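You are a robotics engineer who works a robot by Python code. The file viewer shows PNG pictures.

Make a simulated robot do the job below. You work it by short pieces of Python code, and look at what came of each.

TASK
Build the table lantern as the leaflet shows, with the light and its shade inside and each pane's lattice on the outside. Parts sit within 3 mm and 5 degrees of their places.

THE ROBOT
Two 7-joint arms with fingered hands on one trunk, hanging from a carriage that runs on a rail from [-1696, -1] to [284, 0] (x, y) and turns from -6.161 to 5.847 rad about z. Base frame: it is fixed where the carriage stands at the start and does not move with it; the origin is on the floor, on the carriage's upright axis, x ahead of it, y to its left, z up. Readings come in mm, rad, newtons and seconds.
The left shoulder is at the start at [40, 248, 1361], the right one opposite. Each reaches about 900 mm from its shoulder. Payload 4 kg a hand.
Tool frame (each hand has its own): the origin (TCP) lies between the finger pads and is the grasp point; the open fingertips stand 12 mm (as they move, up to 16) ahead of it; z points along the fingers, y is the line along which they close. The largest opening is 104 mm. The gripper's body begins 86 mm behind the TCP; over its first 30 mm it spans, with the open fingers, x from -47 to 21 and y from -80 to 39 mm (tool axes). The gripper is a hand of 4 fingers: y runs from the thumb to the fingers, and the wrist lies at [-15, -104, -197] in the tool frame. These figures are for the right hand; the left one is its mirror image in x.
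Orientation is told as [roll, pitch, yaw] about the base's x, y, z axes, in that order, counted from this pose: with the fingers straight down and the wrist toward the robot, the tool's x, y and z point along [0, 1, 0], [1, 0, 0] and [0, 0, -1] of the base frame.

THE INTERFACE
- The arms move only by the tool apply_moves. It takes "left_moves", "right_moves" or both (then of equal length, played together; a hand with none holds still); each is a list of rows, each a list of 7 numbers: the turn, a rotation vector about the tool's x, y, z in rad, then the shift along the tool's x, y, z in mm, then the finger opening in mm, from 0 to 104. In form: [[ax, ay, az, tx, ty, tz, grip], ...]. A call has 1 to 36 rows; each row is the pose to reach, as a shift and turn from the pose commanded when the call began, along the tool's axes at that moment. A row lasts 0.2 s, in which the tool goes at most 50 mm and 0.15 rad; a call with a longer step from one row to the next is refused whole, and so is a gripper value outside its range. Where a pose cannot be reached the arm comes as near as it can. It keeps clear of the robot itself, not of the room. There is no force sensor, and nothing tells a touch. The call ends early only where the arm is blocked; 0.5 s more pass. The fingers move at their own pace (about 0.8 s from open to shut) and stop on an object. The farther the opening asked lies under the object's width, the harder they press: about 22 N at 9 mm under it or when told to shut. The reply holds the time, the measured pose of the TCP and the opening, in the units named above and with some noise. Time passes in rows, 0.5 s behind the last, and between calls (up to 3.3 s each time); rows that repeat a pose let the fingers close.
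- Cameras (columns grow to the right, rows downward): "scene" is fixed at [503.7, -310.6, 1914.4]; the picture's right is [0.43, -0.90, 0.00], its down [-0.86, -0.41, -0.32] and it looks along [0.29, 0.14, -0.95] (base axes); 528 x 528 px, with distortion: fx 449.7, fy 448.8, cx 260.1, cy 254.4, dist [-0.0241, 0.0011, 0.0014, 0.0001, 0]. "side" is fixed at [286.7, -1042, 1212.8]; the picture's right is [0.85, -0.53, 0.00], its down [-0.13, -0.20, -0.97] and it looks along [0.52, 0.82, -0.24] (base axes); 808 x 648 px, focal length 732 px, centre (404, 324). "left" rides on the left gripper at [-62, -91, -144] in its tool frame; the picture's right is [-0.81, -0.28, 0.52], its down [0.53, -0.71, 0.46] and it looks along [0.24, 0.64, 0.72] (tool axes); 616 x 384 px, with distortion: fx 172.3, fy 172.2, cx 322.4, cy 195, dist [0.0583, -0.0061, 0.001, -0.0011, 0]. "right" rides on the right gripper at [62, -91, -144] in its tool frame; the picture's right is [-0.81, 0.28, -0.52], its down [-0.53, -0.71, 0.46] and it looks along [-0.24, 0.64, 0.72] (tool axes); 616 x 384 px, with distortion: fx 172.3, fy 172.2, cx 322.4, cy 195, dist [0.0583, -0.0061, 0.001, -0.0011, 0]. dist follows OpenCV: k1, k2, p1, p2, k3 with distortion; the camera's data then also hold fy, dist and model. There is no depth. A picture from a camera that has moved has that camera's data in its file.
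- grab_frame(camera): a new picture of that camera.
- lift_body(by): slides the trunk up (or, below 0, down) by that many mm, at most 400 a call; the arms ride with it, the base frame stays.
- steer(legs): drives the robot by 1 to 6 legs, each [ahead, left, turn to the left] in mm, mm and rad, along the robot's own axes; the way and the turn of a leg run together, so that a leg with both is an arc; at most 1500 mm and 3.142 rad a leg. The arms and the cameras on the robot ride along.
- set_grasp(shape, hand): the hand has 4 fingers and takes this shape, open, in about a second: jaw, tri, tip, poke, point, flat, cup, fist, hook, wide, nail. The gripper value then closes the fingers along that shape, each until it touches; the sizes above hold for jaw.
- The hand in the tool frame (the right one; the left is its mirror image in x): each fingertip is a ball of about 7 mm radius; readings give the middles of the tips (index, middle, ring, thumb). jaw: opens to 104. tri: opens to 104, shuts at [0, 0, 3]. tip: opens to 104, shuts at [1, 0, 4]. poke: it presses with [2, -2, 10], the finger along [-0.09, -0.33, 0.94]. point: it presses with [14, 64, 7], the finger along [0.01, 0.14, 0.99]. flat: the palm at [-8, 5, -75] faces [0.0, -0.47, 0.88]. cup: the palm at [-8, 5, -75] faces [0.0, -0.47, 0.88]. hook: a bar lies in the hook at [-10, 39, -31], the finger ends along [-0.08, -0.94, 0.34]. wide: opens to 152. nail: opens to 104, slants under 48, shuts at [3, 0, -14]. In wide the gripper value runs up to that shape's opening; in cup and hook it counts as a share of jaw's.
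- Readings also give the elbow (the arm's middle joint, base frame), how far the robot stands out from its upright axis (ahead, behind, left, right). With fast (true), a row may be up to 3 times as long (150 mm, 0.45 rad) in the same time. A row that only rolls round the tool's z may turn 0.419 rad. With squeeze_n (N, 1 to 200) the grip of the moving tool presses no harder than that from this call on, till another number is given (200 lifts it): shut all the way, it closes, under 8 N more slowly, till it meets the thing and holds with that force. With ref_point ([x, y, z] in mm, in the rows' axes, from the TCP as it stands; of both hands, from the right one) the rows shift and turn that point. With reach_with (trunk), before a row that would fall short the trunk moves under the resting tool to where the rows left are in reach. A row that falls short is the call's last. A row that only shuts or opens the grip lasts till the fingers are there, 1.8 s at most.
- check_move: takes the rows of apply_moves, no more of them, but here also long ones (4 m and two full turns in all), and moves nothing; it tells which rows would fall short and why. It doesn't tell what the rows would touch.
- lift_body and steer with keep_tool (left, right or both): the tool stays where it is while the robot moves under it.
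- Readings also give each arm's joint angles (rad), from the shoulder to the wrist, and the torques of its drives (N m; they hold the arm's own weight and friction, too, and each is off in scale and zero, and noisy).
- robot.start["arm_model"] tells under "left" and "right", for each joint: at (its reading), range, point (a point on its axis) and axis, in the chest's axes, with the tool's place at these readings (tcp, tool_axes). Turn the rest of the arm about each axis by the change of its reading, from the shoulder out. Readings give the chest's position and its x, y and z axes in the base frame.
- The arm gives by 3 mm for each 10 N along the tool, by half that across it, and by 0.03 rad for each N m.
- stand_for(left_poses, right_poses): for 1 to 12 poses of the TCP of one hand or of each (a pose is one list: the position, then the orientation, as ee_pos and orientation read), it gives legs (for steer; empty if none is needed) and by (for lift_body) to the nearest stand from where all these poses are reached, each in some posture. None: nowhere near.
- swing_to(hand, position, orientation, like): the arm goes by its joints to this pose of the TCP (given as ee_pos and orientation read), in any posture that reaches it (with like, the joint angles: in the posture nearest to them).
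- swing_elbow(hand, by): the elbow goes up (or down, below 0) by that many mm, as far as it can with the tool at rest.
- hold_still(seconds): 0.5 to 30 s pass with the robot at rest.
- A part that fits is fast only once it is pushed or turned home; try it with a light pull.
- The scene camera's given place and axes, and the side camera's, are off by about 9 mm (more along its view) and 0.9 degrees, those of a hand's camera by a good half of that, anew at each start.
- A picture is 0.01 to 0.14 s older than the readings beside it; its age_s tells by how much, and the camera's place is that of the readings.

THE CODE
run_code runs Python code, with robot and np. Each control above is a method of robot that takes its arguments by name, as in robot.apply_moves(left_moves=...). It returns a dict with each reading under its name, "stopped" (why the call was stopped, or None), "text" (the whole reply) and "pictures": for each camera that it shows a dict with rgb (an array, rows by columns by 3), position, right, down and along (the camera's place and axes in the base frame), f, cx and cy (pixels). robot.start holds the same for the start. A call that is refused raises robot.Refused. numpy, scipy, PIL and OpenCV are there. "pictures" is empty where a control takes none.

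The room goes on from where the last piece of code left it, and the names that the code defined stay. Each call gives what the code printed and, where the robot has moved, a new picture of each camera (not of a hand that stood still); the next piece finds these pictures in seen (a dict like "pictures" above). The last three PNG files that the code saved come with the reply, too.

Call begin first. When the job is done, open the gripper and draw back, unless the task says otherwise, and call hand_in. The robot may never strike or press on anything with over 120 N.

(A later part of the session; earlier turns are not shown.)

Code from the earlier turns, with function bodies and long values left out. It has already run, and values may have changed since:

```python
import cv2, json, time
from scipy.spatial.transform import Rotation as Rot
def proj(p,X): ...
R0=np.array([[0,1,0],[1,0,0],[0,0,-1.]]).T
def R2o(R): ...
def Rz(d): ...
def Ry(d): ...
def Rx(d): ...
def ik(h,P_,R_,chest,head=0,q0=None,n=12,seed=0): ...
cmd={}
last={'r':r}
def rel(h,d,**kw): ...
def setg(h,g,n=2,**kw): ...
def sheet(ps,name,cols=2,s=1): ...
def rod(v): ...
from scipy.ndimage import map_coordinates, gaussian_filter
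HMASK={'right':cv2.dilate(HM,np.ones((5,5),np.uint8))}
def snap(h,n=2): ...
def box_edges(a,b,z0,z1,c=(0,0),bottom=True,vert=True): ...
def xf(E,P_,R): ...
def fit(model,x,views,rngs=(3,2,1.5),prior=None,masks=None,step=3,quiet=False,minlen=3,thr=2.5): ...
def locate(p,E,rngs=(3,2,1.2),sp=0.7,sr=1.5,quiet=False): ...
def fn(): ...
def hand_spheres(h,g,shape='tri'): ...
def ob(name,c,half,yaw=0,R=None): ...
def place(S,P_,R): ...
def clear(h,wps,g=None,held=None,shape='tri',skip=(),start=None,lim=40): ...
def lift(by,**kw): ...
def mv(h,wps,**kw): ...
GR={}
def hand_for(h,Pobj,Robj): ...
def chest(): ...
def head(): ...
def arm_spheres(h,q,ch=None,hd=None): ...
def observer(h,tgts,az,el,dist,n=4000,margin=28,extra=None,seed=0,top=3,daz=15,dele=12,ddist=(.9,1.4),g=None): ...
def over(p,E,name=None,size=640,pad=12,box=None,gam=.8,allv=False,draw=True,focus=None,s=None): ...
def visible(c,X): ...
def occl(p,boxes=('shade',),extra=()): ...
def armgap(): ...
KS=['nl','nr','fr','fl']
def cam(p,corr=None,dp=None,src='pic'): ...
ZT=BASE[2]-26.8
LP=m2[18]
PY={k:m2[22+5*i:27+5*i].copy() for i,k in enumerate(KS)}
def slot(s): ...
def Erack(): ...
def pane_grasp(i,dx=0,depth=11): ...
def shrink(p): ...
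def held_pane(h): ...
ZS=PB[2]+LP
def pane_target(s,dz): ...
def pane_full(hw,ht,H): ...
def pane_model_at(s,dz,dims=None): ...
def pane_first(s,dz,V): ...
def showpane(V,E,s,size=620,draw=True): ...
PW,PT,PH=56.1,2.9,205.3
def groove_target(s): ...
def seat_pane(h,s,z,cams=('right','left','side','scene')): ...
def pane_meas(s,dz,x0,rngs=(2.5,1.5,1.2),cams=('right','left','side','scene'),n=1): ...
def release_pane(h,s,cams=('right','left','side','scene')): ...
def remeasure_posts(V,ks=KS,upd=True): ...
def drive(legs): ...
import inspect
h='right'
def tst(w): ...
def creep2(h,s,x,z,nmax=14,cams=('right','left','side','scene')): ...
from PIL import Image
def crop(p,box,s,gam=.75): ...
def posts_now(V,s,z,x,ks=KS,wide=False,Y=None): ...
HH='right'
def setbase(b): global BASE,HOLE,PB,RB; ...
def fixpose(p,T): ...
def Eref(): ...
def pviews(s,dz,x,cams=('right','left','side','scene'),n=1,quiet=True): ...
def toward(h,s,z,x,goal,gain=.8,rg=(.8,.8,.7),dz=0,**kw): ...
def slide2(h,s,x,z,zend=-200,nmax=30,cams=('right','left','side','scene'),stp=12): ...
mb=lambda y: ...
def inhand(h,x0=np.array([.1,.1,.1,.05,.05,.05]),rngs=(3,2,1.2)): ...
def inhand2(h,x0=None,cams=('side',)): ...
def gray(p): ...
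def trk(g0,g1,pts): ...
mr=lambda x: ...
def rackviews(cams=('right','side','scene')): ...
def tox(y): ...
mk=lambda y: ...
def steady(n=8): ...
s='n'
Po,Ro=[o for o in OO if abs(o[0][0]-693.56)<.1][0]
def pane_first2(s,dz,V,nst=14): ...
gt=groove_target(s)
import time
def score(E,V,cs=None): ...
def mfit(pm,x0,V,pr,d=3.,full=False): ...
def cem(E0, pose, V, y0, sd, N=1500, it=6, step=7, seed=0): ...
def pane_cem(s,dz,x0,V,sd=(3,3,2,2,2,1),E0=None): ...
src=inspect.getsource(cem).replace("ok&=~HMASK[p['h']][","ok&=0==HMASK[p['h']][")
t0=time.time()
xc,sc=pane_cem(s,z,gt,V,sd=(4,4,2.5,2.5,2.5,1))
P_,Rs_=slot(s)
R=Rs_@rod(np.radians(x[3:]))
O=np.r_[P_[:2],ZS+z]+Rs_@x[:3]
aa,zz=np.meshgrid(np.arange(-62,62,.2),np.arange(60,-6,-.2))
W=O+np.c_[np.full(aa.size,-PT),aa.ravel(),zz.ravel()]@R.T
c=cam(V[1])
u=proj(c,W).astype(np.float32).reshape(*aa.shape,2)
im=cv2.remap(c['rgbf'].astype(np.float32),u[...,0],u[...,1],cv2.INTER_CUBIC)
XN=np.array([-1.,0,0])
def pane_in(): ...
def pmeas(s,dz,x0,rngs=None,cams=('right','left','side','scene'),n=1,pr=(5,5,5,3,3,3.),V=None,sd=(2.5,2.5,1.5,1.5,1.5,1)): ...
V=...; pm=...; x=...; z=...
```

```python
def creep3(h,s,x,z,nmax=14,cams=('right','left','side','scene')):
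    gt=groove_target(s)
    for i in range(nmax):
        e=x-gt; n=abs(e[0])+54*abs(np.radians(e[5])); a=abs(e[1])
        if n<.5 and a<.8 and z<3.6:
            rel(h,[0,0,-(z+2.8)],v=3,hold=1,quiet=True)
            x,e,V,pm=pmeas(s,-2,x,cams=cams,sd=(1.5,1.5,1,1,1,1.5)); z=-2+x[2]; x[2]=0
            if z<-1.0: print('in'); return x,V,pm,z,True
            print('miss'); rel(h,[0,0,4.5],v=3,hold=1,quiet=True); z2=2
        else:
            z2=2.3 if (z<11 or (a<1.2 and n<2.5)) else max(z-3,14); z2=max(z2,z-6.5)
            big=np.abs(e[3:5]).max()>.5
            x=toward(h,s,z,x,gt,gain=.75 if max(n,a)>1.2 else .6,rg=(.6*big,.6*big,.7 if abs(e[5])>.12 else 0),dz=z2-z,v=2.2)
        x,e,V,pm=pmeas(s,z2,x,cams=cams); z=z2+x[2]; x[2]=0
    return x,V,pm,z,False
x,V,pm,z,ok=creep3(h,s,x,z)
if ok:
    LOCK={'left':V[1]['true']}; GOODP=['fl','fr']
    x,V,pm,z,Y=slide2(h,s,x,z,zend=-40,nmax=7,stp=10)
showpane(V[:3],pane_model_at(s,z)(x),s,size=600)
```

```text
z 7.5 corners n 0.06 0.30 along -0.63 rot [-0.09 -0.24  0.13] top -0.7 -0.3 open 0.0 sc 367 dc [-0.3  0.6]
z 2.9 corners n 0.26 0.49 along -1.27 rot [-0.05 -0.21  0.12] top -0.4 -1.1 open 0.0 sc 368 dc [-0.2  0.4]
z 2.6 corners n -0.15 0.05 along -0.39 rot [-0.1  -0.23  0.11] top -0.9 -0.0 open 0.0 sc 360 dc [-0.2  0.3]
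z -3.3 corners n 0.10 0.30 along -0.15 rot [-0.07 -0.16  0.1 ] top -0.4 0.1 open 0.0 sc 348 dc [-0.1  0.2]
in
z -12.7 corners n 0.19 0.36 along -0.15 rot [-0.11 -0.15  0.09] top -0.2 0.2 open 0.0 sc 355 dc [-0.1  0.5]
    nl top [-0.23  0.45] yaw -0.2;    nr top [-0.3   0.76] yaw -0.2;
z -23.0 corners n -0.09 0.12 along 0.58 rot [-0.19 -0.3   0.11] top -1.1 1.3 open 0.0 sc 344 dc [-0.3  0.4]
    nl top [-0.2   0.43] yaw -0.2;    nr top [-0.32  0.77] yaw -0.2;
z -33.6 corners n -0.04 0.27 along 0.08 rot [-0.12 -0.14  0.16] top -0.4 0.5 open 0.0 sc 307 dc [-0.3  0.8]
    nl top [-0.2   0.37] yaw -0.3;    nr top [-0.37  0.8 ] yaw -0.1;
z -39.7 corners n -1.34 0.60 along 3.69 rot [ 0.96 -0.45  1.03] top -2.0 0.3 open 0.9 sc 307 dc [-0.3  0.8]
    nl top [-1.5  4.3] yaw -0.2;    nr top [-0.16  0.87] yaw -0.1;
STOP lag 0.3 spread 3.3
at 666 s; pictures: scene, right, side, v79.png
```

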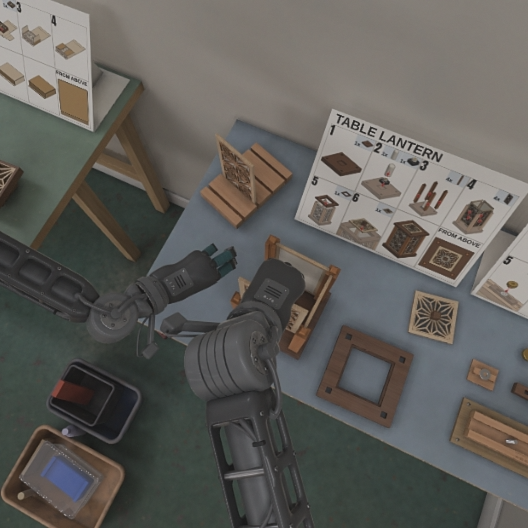

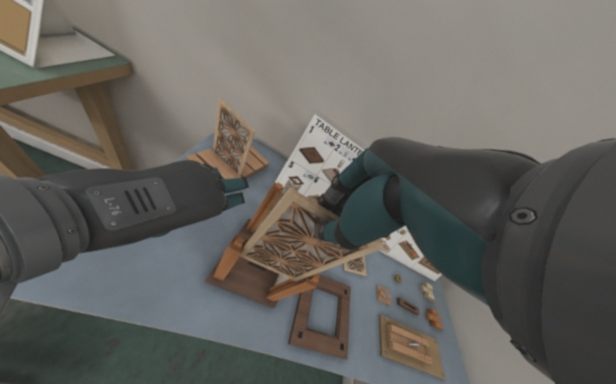

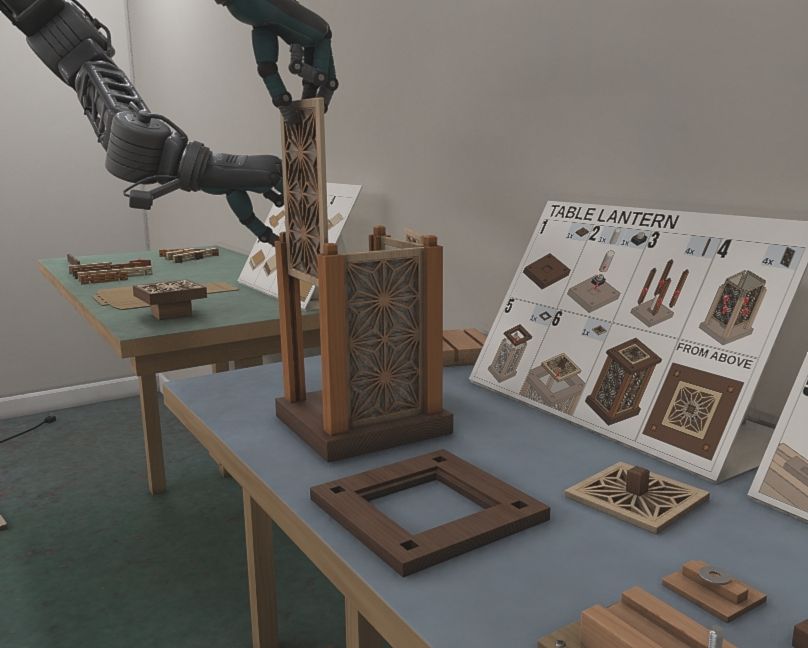

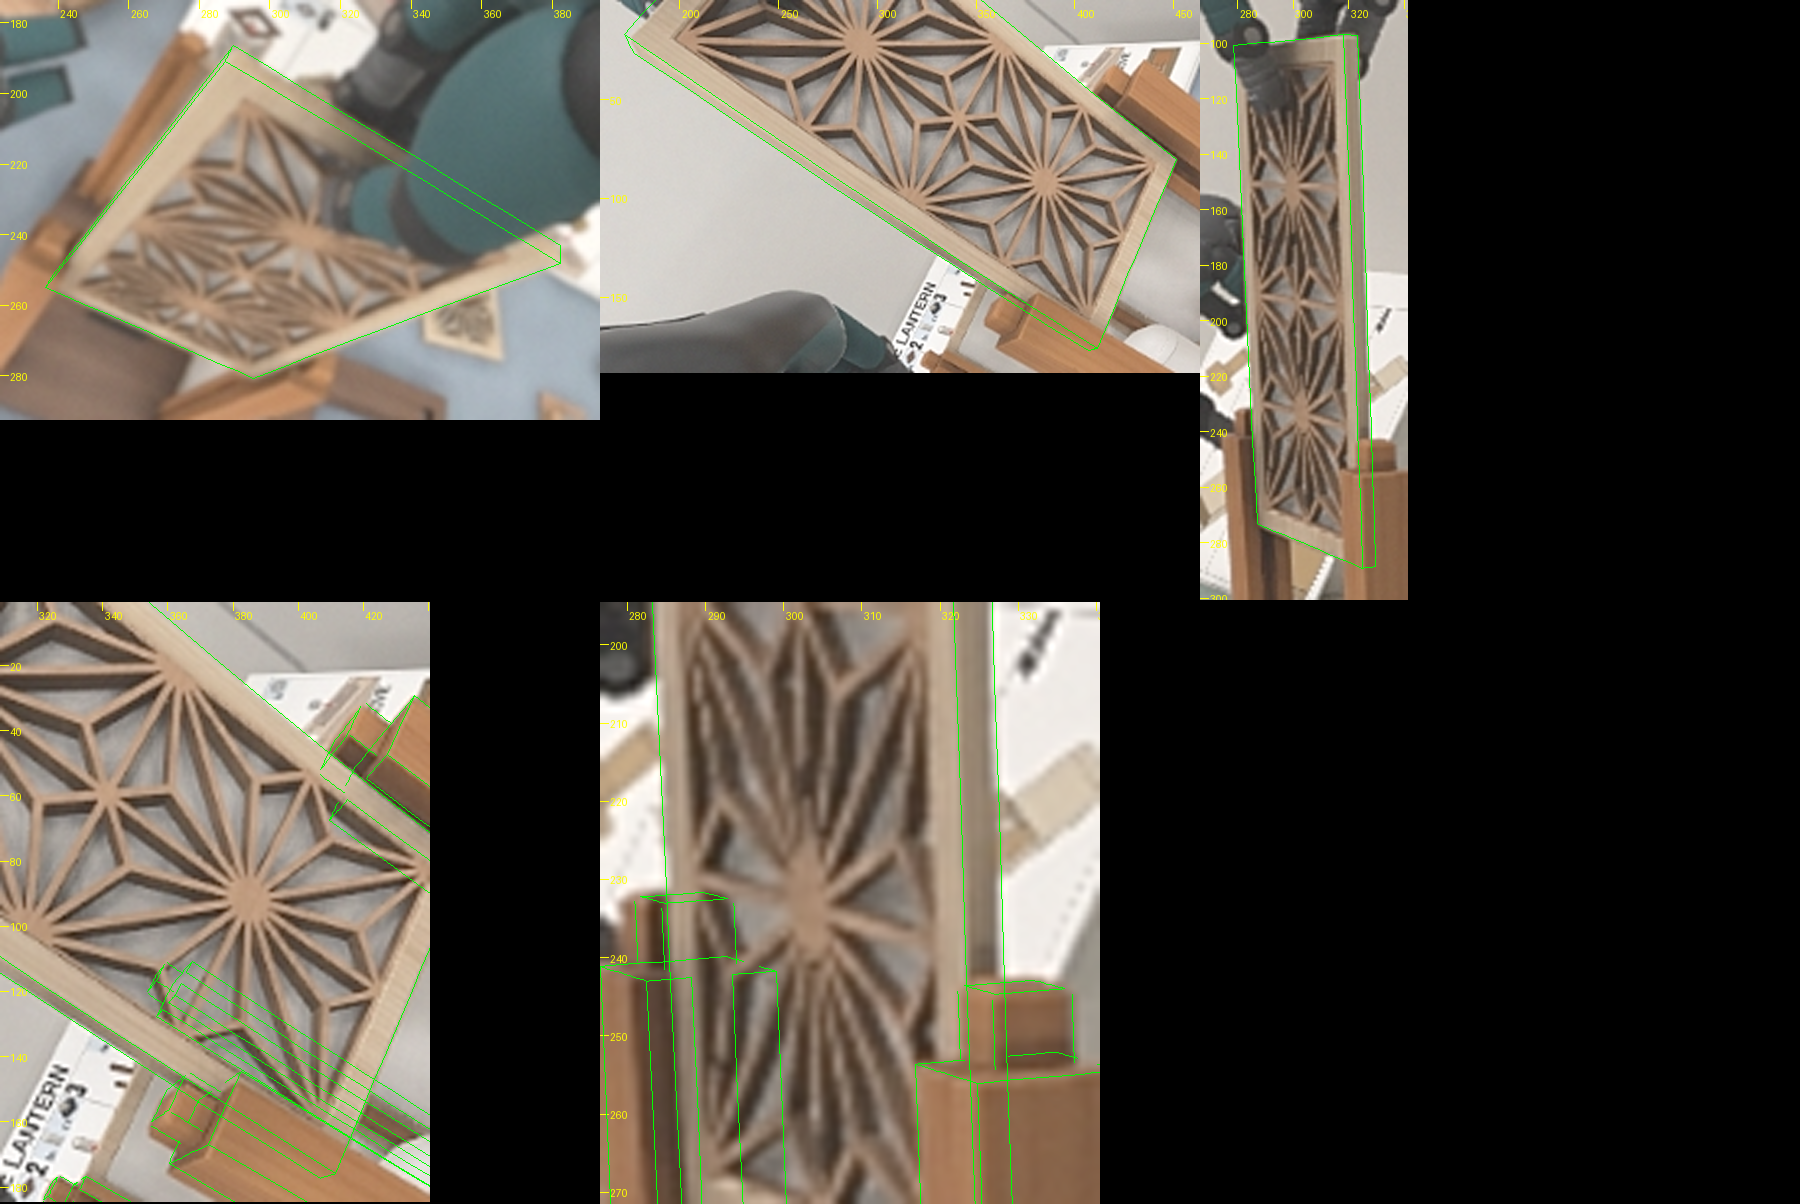

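```python
g0=groove_target(s)*[1,1,0,0,0,0]
x=toward(h,s,z,x,np.r_[g0[0],x[1],0,x[3],0,0],gain=.8,rg=(0,.7,.8))
x,e,V,pm=pmeas(s,z,x); z+=x[2]; x[2]=0; Y=posts_now(V,s,z,x,ks=['nl','nr'],wide=True)
if abs(e[0]+54*np.radians(e[5]))<.7:
    x=toward(h,s,z,x,g0,gain=.85,rg=(.85,.5,.5))
    x,e,V,pm=pmeas(s,z,x); z+=x[2]; x[2]=0; Y=posts_now(V,s,z,x,ks=['nl','nr'],wide=True)
```

```text
z -39.9 corners n 0.10 0.17 along 3.73 rot [ 0.97 -0.28  0.04] top -0.9 0.3 open 0.9 sc 305 dc [-0.4  0.7]
    nl top [-0.08  4.22] yaw -0.2;    nr top [-0.34  0.85] yaw -0.2;
z -39.1 corners n 0.27 0.40 along 1.24 rot [0.31 0.14 0.06] top 0.8 0.1 open 0.9 sc 304 dc [-0.1  0.6]
    nl top [-0.19  0.93] yaw -0.2;    nr top [-0.35  0.8 ] yaw -0.2;
at 668 s; pictures: scene, side
```

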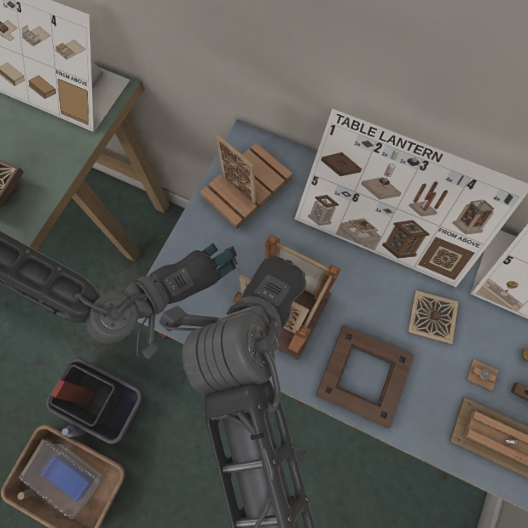

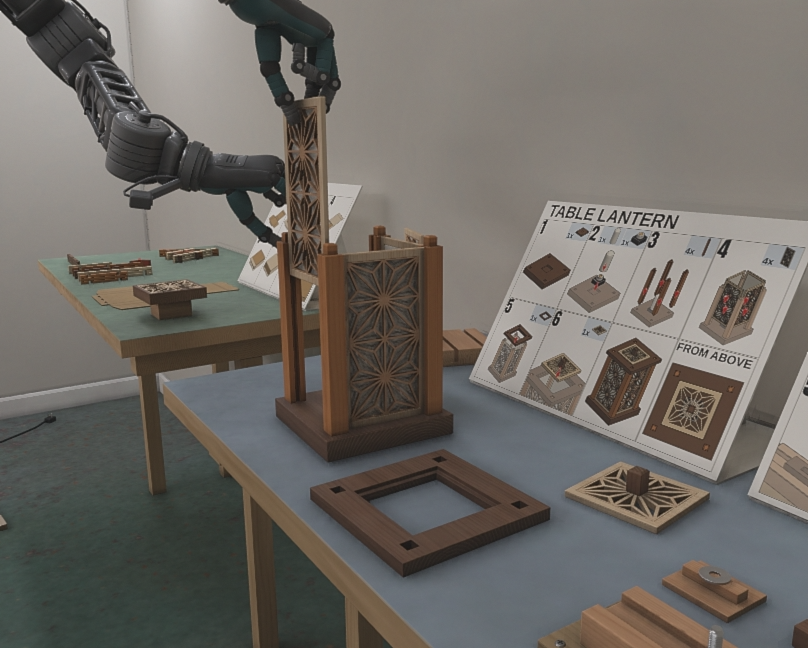

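```python
x,V,pm,z,Y=slide2(h,s,x,z,zend=-130,nmax=10,stp=16); armgap()
sheet([over(p,pane_model_at(s,z)(x),size=600) for i,p in enumerate(V[:3])],fn(),cols=3)
```

```text
z -55.2 corners n -0.03 -0.11 along -0.03 rot [ 0.2   0.38 -0.04] top 1.3 -0.8 open 0.9 sc 255 dc [-0.7 -0.1]
    nl top [-0.25  0.5 ] yaw -0.2;    nr top [-0.33  0.82] yaw -0.2;
z -72.3 corners n 0.15 0.17 along -0.50 rot [-0.22  0.14  0.01] top 0.7 0.3 open 1.0 sc 230 dc [-0.3 -0.6]
    nl top [-0.22  0.48] yaw -0.2;    nr top [-0.34  0.82] yaw -0.2;
z -87.9 corners n 0.15 0.10 along -0.74 rot [-0.1   0.1  -0.03] top 0.5 -0.4 open 1.0 sc 215 dc [-0.2 -0.4]
    nl top [-0.28  0.38] yaw -0.1;    nr top [-0.41  0.75] yaw -0.2;
z -103.5 corners n 0.21 0.33 along -0.60 rot [-0.21  0.2   0.06] top 1.0 0.1 open 1.0 sc 197 dc [-0.3 -0.3]
    nl top [-0.2   0.53] yaw -0.2;    nr top [-0.08  0.8 ] yaw -0.2;
z -118.5 corners n 0.12 0.20 along -0.77 rot [-0.3  -0.12  0.04] top -0.3 0.3 open 1.0 sc 185 dc [-0.1 -0.6]
    nl top [-0.29  0.54] yaw -0.2;    nr top [-0.37  0.75] yaw -0.3;
z -130.6 corners n 0.14 0.37 along -0.51 rot [ 0.11 -0.03  0.12] top 0.2 -0.9 open 1.0 sc 166 dc [0.1 0.1]
    nl top [-0.26  0.46] yaw -0.2;    nr top [-0.35  0.73] yaw -0.3;
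arm gap 74.0 arms to things [(171, 'P_nl'), (221, 'P_nr')]
at 676 s; pictures: scene, right, side, v80.png
```

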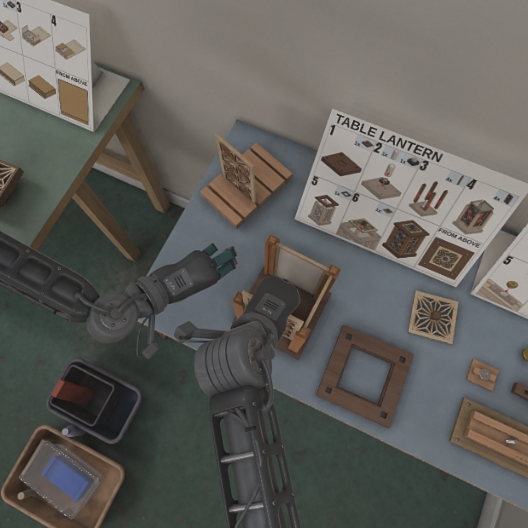

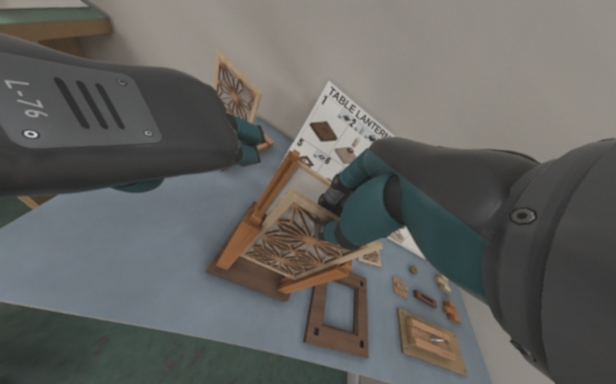

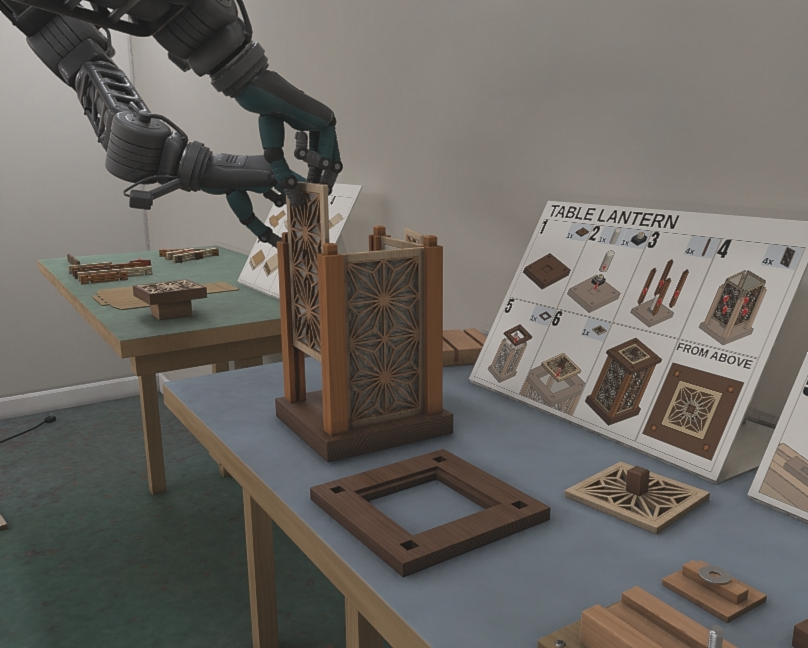

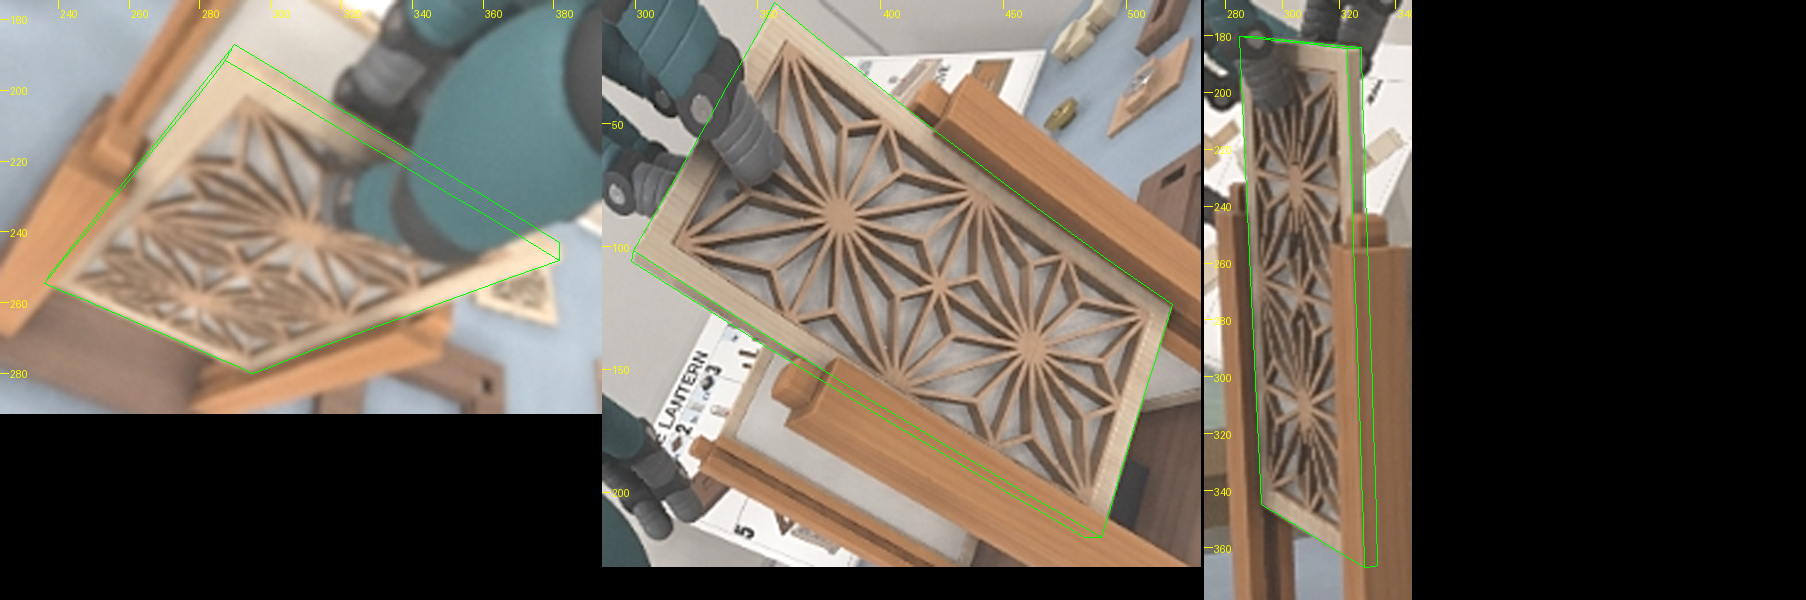

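```python
SL=np.r_[place(hand_spheres('left',44),*cmd['left']),arm_spheres('left',last['r']['left_joint angles'])]
gaps=[]
for dz in(0,-40,-80):
    Pq=cmd[h][0]+[0,0,dz]; q=ik(h,Pq,cmd[h][1],chest(),head(),q0=last['r']['right_joint angles'],n=1)[0][1]
    W=np.r_[place(hand_spheres(h,26),Pq,cmd[h][1]),arm_spheres(h,q)]; gaps.append(np.min(np.linalg.norm(W[:,None,:3]-SL[None,:,:3],axis=2)-W[:,None,3]-SL[None,:,3]))
print(gaps)
if min(gaps)>25:
    _pma=pane_model_at
    def pane_model_at(s,dz,dims=None):
        P_,Rs_=slot(s); P0=np.r_[P_[:2],ZS+dz]; E0=pane_full(PW,PT,PH)+(pane_in() if dz<-100 else [])
        return lambda x: xf(E0,P0+Rs_@x[:3],Rs_@rod(np.radians(x[3:6])))
    x,V,pm,z,Y=slide2(h,s,x,z,zend=-202,nmax=9,stp=18); armgap()
    sheet([over(p,pane_model_at(s,z)(x),size=600) for i,p in enumerate(V[:3])],fn(),cols=3)
```

```text
[np.float64(73.17495747727112), np.float64(68.62398126401035), np.float64(55.42121176911213)]
z -149.6 corners n 0.20 0.57 along 0.38 rot [-0.2   0.    0.19] top 0.4 1.1 open 1.0 sc 324 dc [0.2 0.7]
    nl top [-0.24  0.92] yaw -0.3;    nr top [-0.35  0.78] yaw -0.2;
z -167.5 corners n -0.32 0.12 along 0.26 rot [ 0.29 -0.09  0.23] top -0.4 -0.8 open 1.0 sc 292 dc [-0.1  0.5]
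    nl top [-0.86  0.52] yaw -0.2;    nr top [-0.46  0.74] yaw -0.2;
z -185.1 corners n -0.35 0.17 along 0.22 rot [ 0.14 -0.16  0.27] top -0.7 -0.3 open 1.0 sc 268 dc [0.1 1.1]
    nl top [-1.28  0.54] yaw -0.2;    nr top [-0.72  0.92] yaw -0.2;
z -202.8 corners n 0.34 -0.37 along 0.17 rot [ 0.15  0.02 -0.37] top 0.1 -0.4 open 1.1 sc 255 dc [0.1 0.5]
    nl top [-0.24  0.4 ] yaw -0.3;    nr top [-0.48  0.75] yaw -0.3;
arm gap 58.0 arms to things [(171, 'P_nl'), (162, 'P_nr')]
at 681 s; pictures: scene, right, side, v81.png
```

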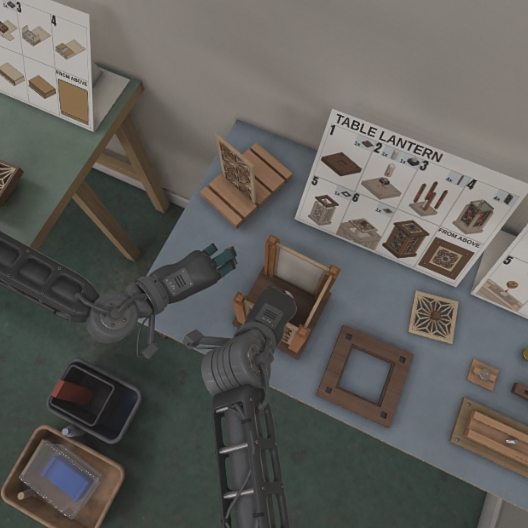

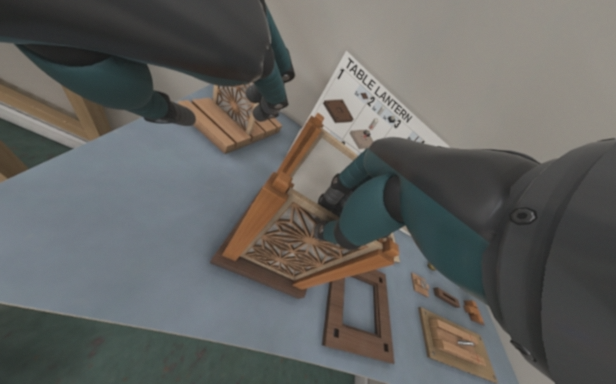

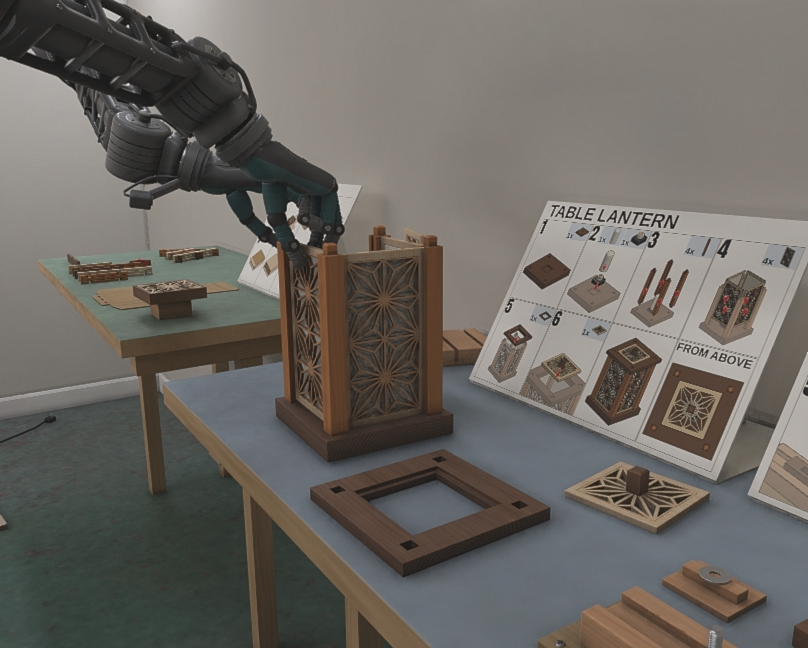

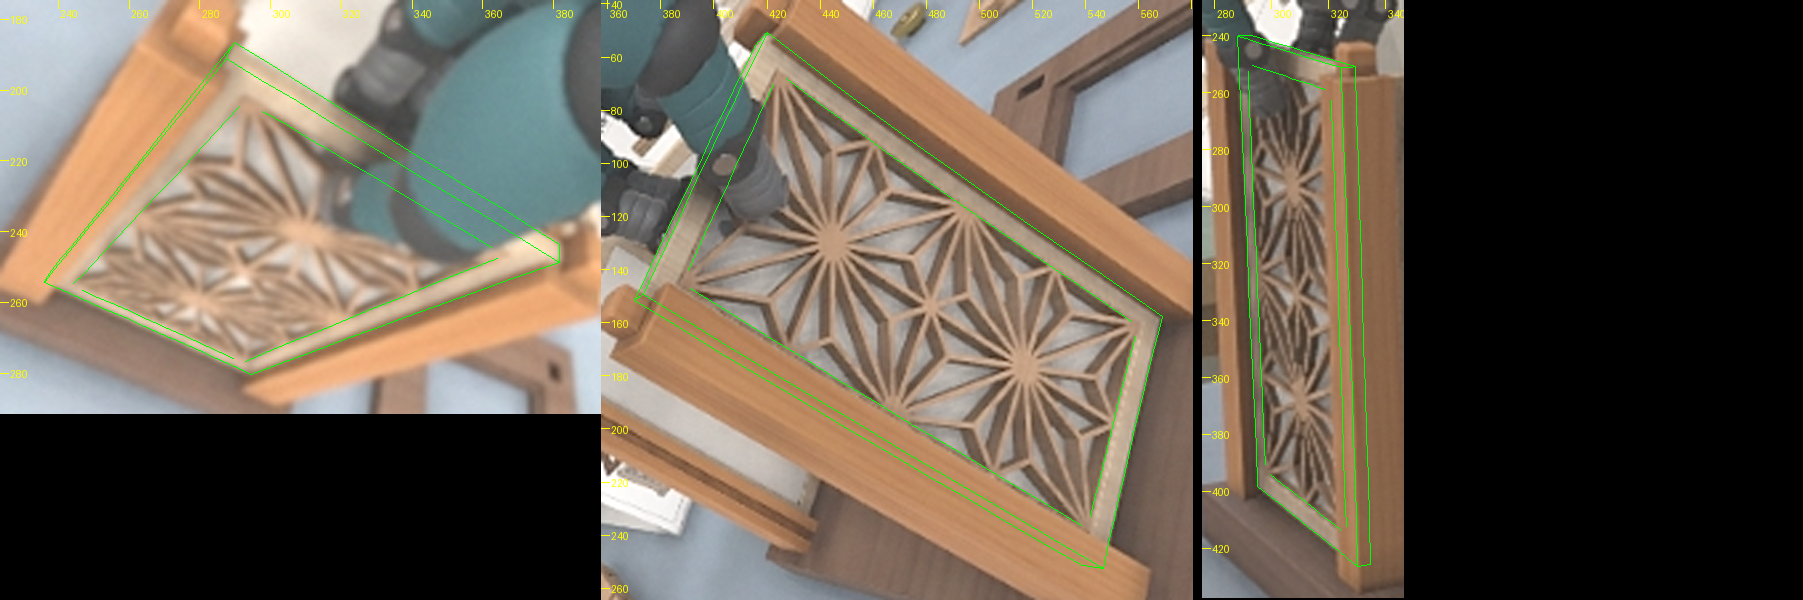

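```python
rel(h,[0,0,-4.8],v=1.5,hold=2,quiet=True)
x,e,V,pm=pmeas(s,-LP,x,sd=(.7,.7,.5,.7,.7,1.2))
if x[2]<1.6:
    setg(h,28,n=3); rel(h,[0,0,70],v=10,hold=1)
    x,e,V,pm=pmeas(s,-LP,x,n=2,sd=(.7,.7,.5,.7,.7,1.2))
    a_,b_=slot(s); ob('W_'+s,a_+[0,0,PH/2],(3,54,PH/2),R=b_)
    Y=posts_now(V,None,0,x)
    sheet([over(p,pm(x),size=600) for i,p in enumerate(V[:3])],fn(),cols=3)
```

```text
z -206.1 corners n -0.08 -0.38 along -0.06 rot [ 0.23 -0.23 -0.16] top -1.1 -0.9 open 1.1 sc 262 dc [0.  0.3]
right at [ 648.11 -259.94 1077.06] err [-2.71 -1.26  1.54] [-0.57 -0.07  0.  ] open 26.5 q [ 0.59  0.53 -1.19  1.53  0.18 -0.85  0.94]
right at [ 648.11 -259.94 1147.06] err [-1.61 -2.76  1.24] [-0.57 -0.12 -0.11] open 26.5 q [ 0.66  0.6  -1.17  1.72  0.28 -1.    0.91]
z -204.6 corners n -1.12 -1.23 along 0.77 rot [ 0.07  0.36 -0.06] top 0.1 0.5 open 26.5 sc 242 dc [-0.1  0.1]
    nl top [-0.25  0.53] yaw -0.3;    nr top [-0.36  0.75] yaw -0.3;    fr top [-0.57 -0.06] yaw 0.5;    fl top [-0.2   0.17] yaw 0.2;
at 686 s; pictures: scene, right, side, v82.png
```

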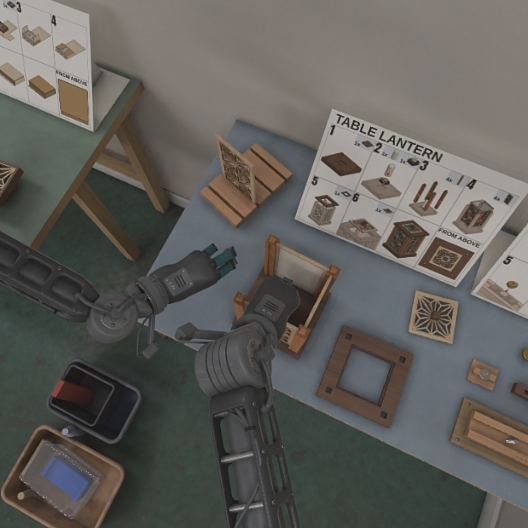

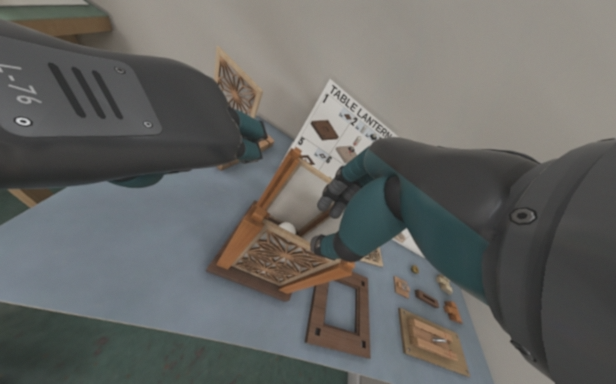

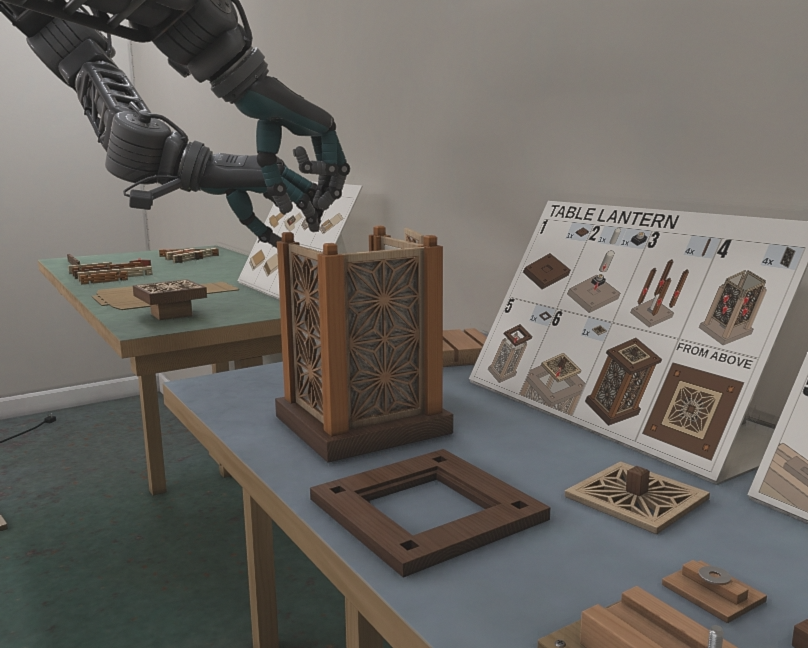

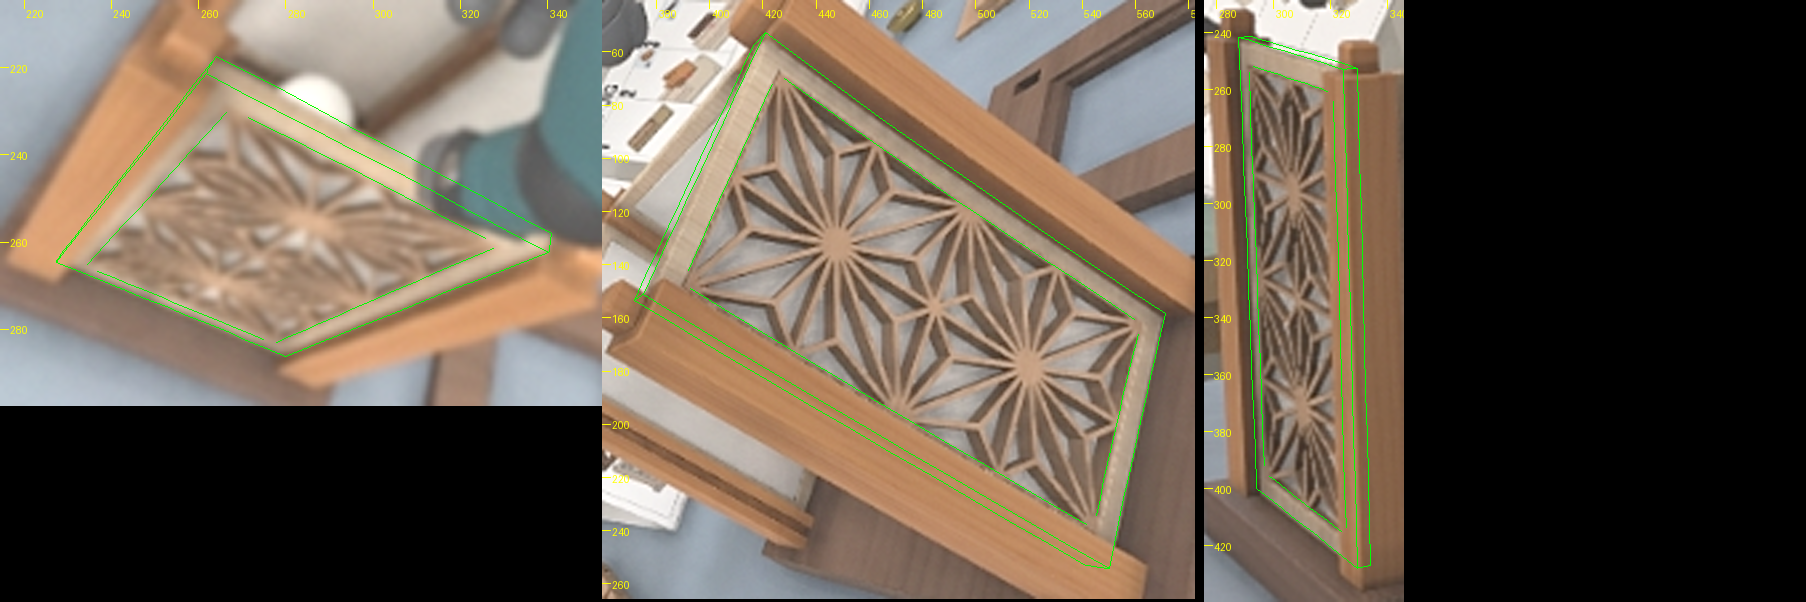

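```python
LOCK={}; GOODP=list(KS); PY.update(Y)
w=[(cmd['right'][0]+[0,0,70],cmd['right'][1]),(np.array([560,-400,1240.]),Rz(-5)@R0)]
clear('right',w); mv('right',w,v=30)
wl=[(Po+[0,45,20],Ro),(np.array([690,-30,1200.]),Rz(-30)@Ry(-10)@Rx(5)@R0)]
clear('left',wl); mv('left',wl,v=25)
h='left'; s='l'
Pg,Rg=pane_grasp(1,1,13.5)
GR['left']=(np.array([0,-1,-13.5]),Rg.T@Rz(-19.3)); Pt,Rt=hand_for(h,*pane_target(s,30)); print(Pg,Pt,np.degrees(R2o(Rt)))
for nm,P_,R in(('pick',Pg,Rg),('pick+270',Pg+[0,0,270],Rg),('top',Pt+[0,0,20],Rt),('mid',Pt-[0,0,120],Rt),('low',Pt-[0,0,240],Rt)):
    o=ik(h,P_,R,chest(),head(),q0=last['r']['left_joint angles'],n=1); print(nm,[(round(a[0],2),a[1]) for a in o])
w0=[(np.array([860,-30,1190.]),Rg),(Pg+[0,0,80],Rg),(Pg+[0,0,38],Rg)]
clear(h,w0,g=24); print(tst(w0+[(Pg,Rg),(Pg+[0,0,200],Rg),(np.array([850,-110,1335.]),Rz(-50)@R0),(Pt+[0,0,18],Rt),(Pt-[0,0,238],Rt)]))
```

```text
clear: []
right at [ 560. -400. 1240.] err [-1.5 -2.   0.2] [-0.42 -0.19  0.36] open 26.5 q [ 0.65  1.11 -0.99  2.04  0.7  -0.97  0.72]
clear: []
left at [ 690.  -30. 1200.] err [-3.2 -0.7 -0.4] [-0.19  0.15 -0.12] open 43.8 q [ 0.83  0.86 -1.41  2.02  0.15 -1.1   1.23]
[ 938.43  -46.64 1059.85] [ 714.26 -206.91 1317.44] [  0.    0.  -92.6]
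pick []
pick+270 [(np.float64(0.9), array([ 1.24,  0.49, -1.18,  1.08,  0.86, -1.08,  0.6 ]))]
top [(np.float64(0.79), array([ 1.2 ,  0.39, -1.2 ,  1.37,  1.44, -1.11, -0.44]))]
mid [(np.float64(0.71), array([ 0.98,  0.31, -1.2 ,  1.18,  1.35, -0.95, -0.62]))]
low [(np.float64(0.53), array([ 0.84,  0.13, -1.13,  0.79,  1.38, -0.82, -0.95]))]
clear: [(('hand', 'W_1'), (18.8, [938.0, -47.0, 1098.0]))]
left hand would fall short: row 5 (row 5: the arm is stretched; short by 36.0 mm and 0.0 rad; another posture of the arm reaches the last pose; with reach_with the robot looks for a place from which the rows are in reach)
at 690 s; pictures: scene, right, left, side
```

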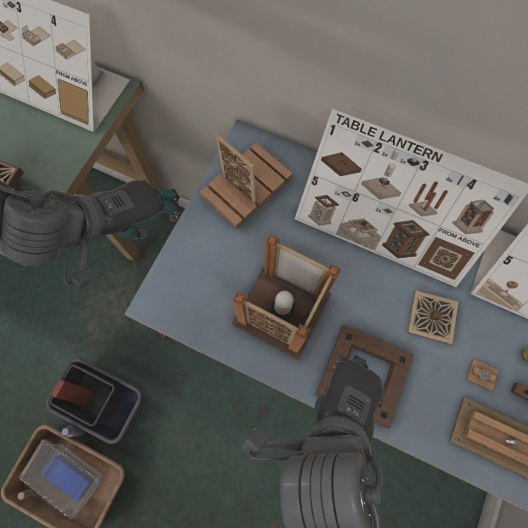

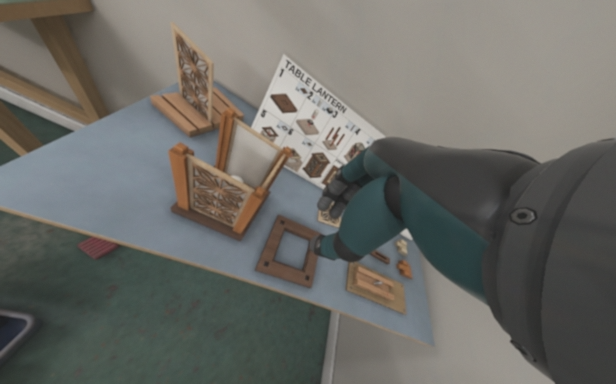

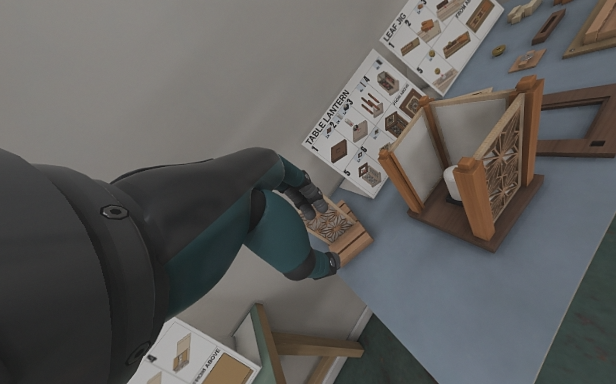

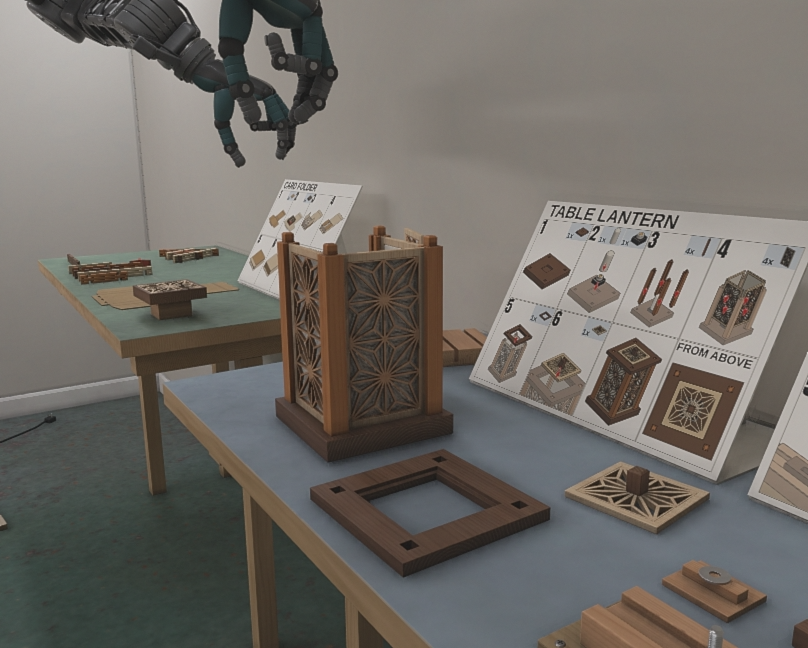

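```python
for cz in(1530,1500,1470):
    c_=np.r_[chest()[:2],cz]
    print(cz,[(nm,[round(a[0],2) for a in ik(h,P_,R,c_,head(),q0=last['r']['left_joint angles'],n=1)]) for nm,P_,R in(('pick',Pg,Rg),('pick+270',Pg+[0,0,270],Rg),('top',Pt+[0,0,20],Rt),('mid',Pt-[0,0,120],Rt),('low',Pt-[0,0,240],Rt))])
P_,Rs_=slot(s)
low=np.concatenate([place(np.r_[hand_spheres(h,20),held_pane(h)],Pt-[0,0,dz],Rt) for dz in(0,60,120,180,240)])
tg=[np.r_[P_[:2],ZS]]+[np.r_[P_[:2],ZS+z_]+Rs_@[0,a,0] for a in(-70,70) for z_ in(-120,40)]
for az,el,D in((-15,15,210),(0,15,200),(20,25,200),(40,30,210)):
    print(az); observer('right',tg,az,el,D,extra=low,top=2,daz=10,dele=12)
```

```text
1530 [('pick', [np.float64(0.55)]), ('pick+270', [np.float64(0.84)]), ('top', [np.float64(0.8)]), ('mid', [np.float64(0.76)]), ('low', [np.float64(0.66)])]
1500 [('pick', [np.float64(0.7)]), ('pick+270', [np.float64(0.8)]), ('top', [np.float64(0.79)]), ('mid', [np.float64(0.78)]), ('low', [np.float64(0.69)])]
1470 [('pick', [np.float64(0.77)]), ('pick+270', [np.float64(0.77)]), ('top', [np.float64(0.76)]), ('mid', [np.float64(0.79)]), ('low', [np.float64(0.72)])]
-15
obs [ 615.67 -305.3  1147.73] [-46.6  -20.28 -12.09] clear 31 D 195 az -21 el 21 marg 0.54
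obs [ 620.64 -295.48 1130.5 ] [-31.14 -33.95 -16.34] clear 30 D 201 az -21 el 17 marg 0.63
0
obs [ 577.37 -268.83 1031.79] [ 20.17  -7.51 -54.62] clear 35 D 212 az -9 el 22 marg 0.67
obs [ 579.85 -279.96 1058.06] [ 18.81 -11.29 -55.98] clear 31 D 217 az -10 el 27 marg 0.67
20
obs [ 697.65 -361.67 1145.16] [-24.95 -14.7   16.15] clear 39 D 217 az 25 el 36 marg 0.96
obs [ 643.4  -385.88 1123.07] [ -5.28 -16.02  -5.76] clear 36 D 249 az 26 el 33 marg 0.87
40
obs [ 740.86 -341.93 1154.15] [-29.44 -11.21  36.62] clear 30 D 215 az 37 el 39 marg 0.98
obs [ 705.12 -343.04 1148.71] [  2.65 -27.     4.7 ] clear 36 D 235 az 30 el 37 marg 1.03
at 690 s; pictures: none, as the robot has not moved
```

```python
lift(-85,keep_tool='both')
clear(h,w0,g=24); mv(h,w0,g=24,v=30,hold=2)
p=shrink(occl(snap(h,1))); Erk=lambda:Erack()+xf(box_edges(101.24,65.36,ZT-886.76,0),np.array([965.73,-55.29,886.76]),Rz(-19.3))
T=locate(p,Erk(),rngs=(4,3,2,1.2),sp=1.5,sr=3)
sheet([over(p,Erk(),size=800)],fn(),cols=1)
```

```text
left err after lift [-2.  -0.9 -0.5]
right err after lift [-1.1 -1.7  2.5]
chest [160.6, 0.1, 1520.3] None
clear: [(('hand', 'W_1'), (18.8, [938.0, -47.0, 1098.0]))]
left at [ 938.43  -46.64 1097.85] err [-1.83 -0.36 -0.05] [ 0.05 -0.02 -0.07] open 25.6 q [ 1.09  0.38 -1.27  0.82  0.81 -0.78  0.6 ]
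true-cmd [-2.46  0.66 -0.47] [ 0.73 -4.   -0.92] meas-cmd [-1.77  0.35 -0.32] n 150 med 0.08
at 695 s; pictures: scene, left, side, v83.png
```

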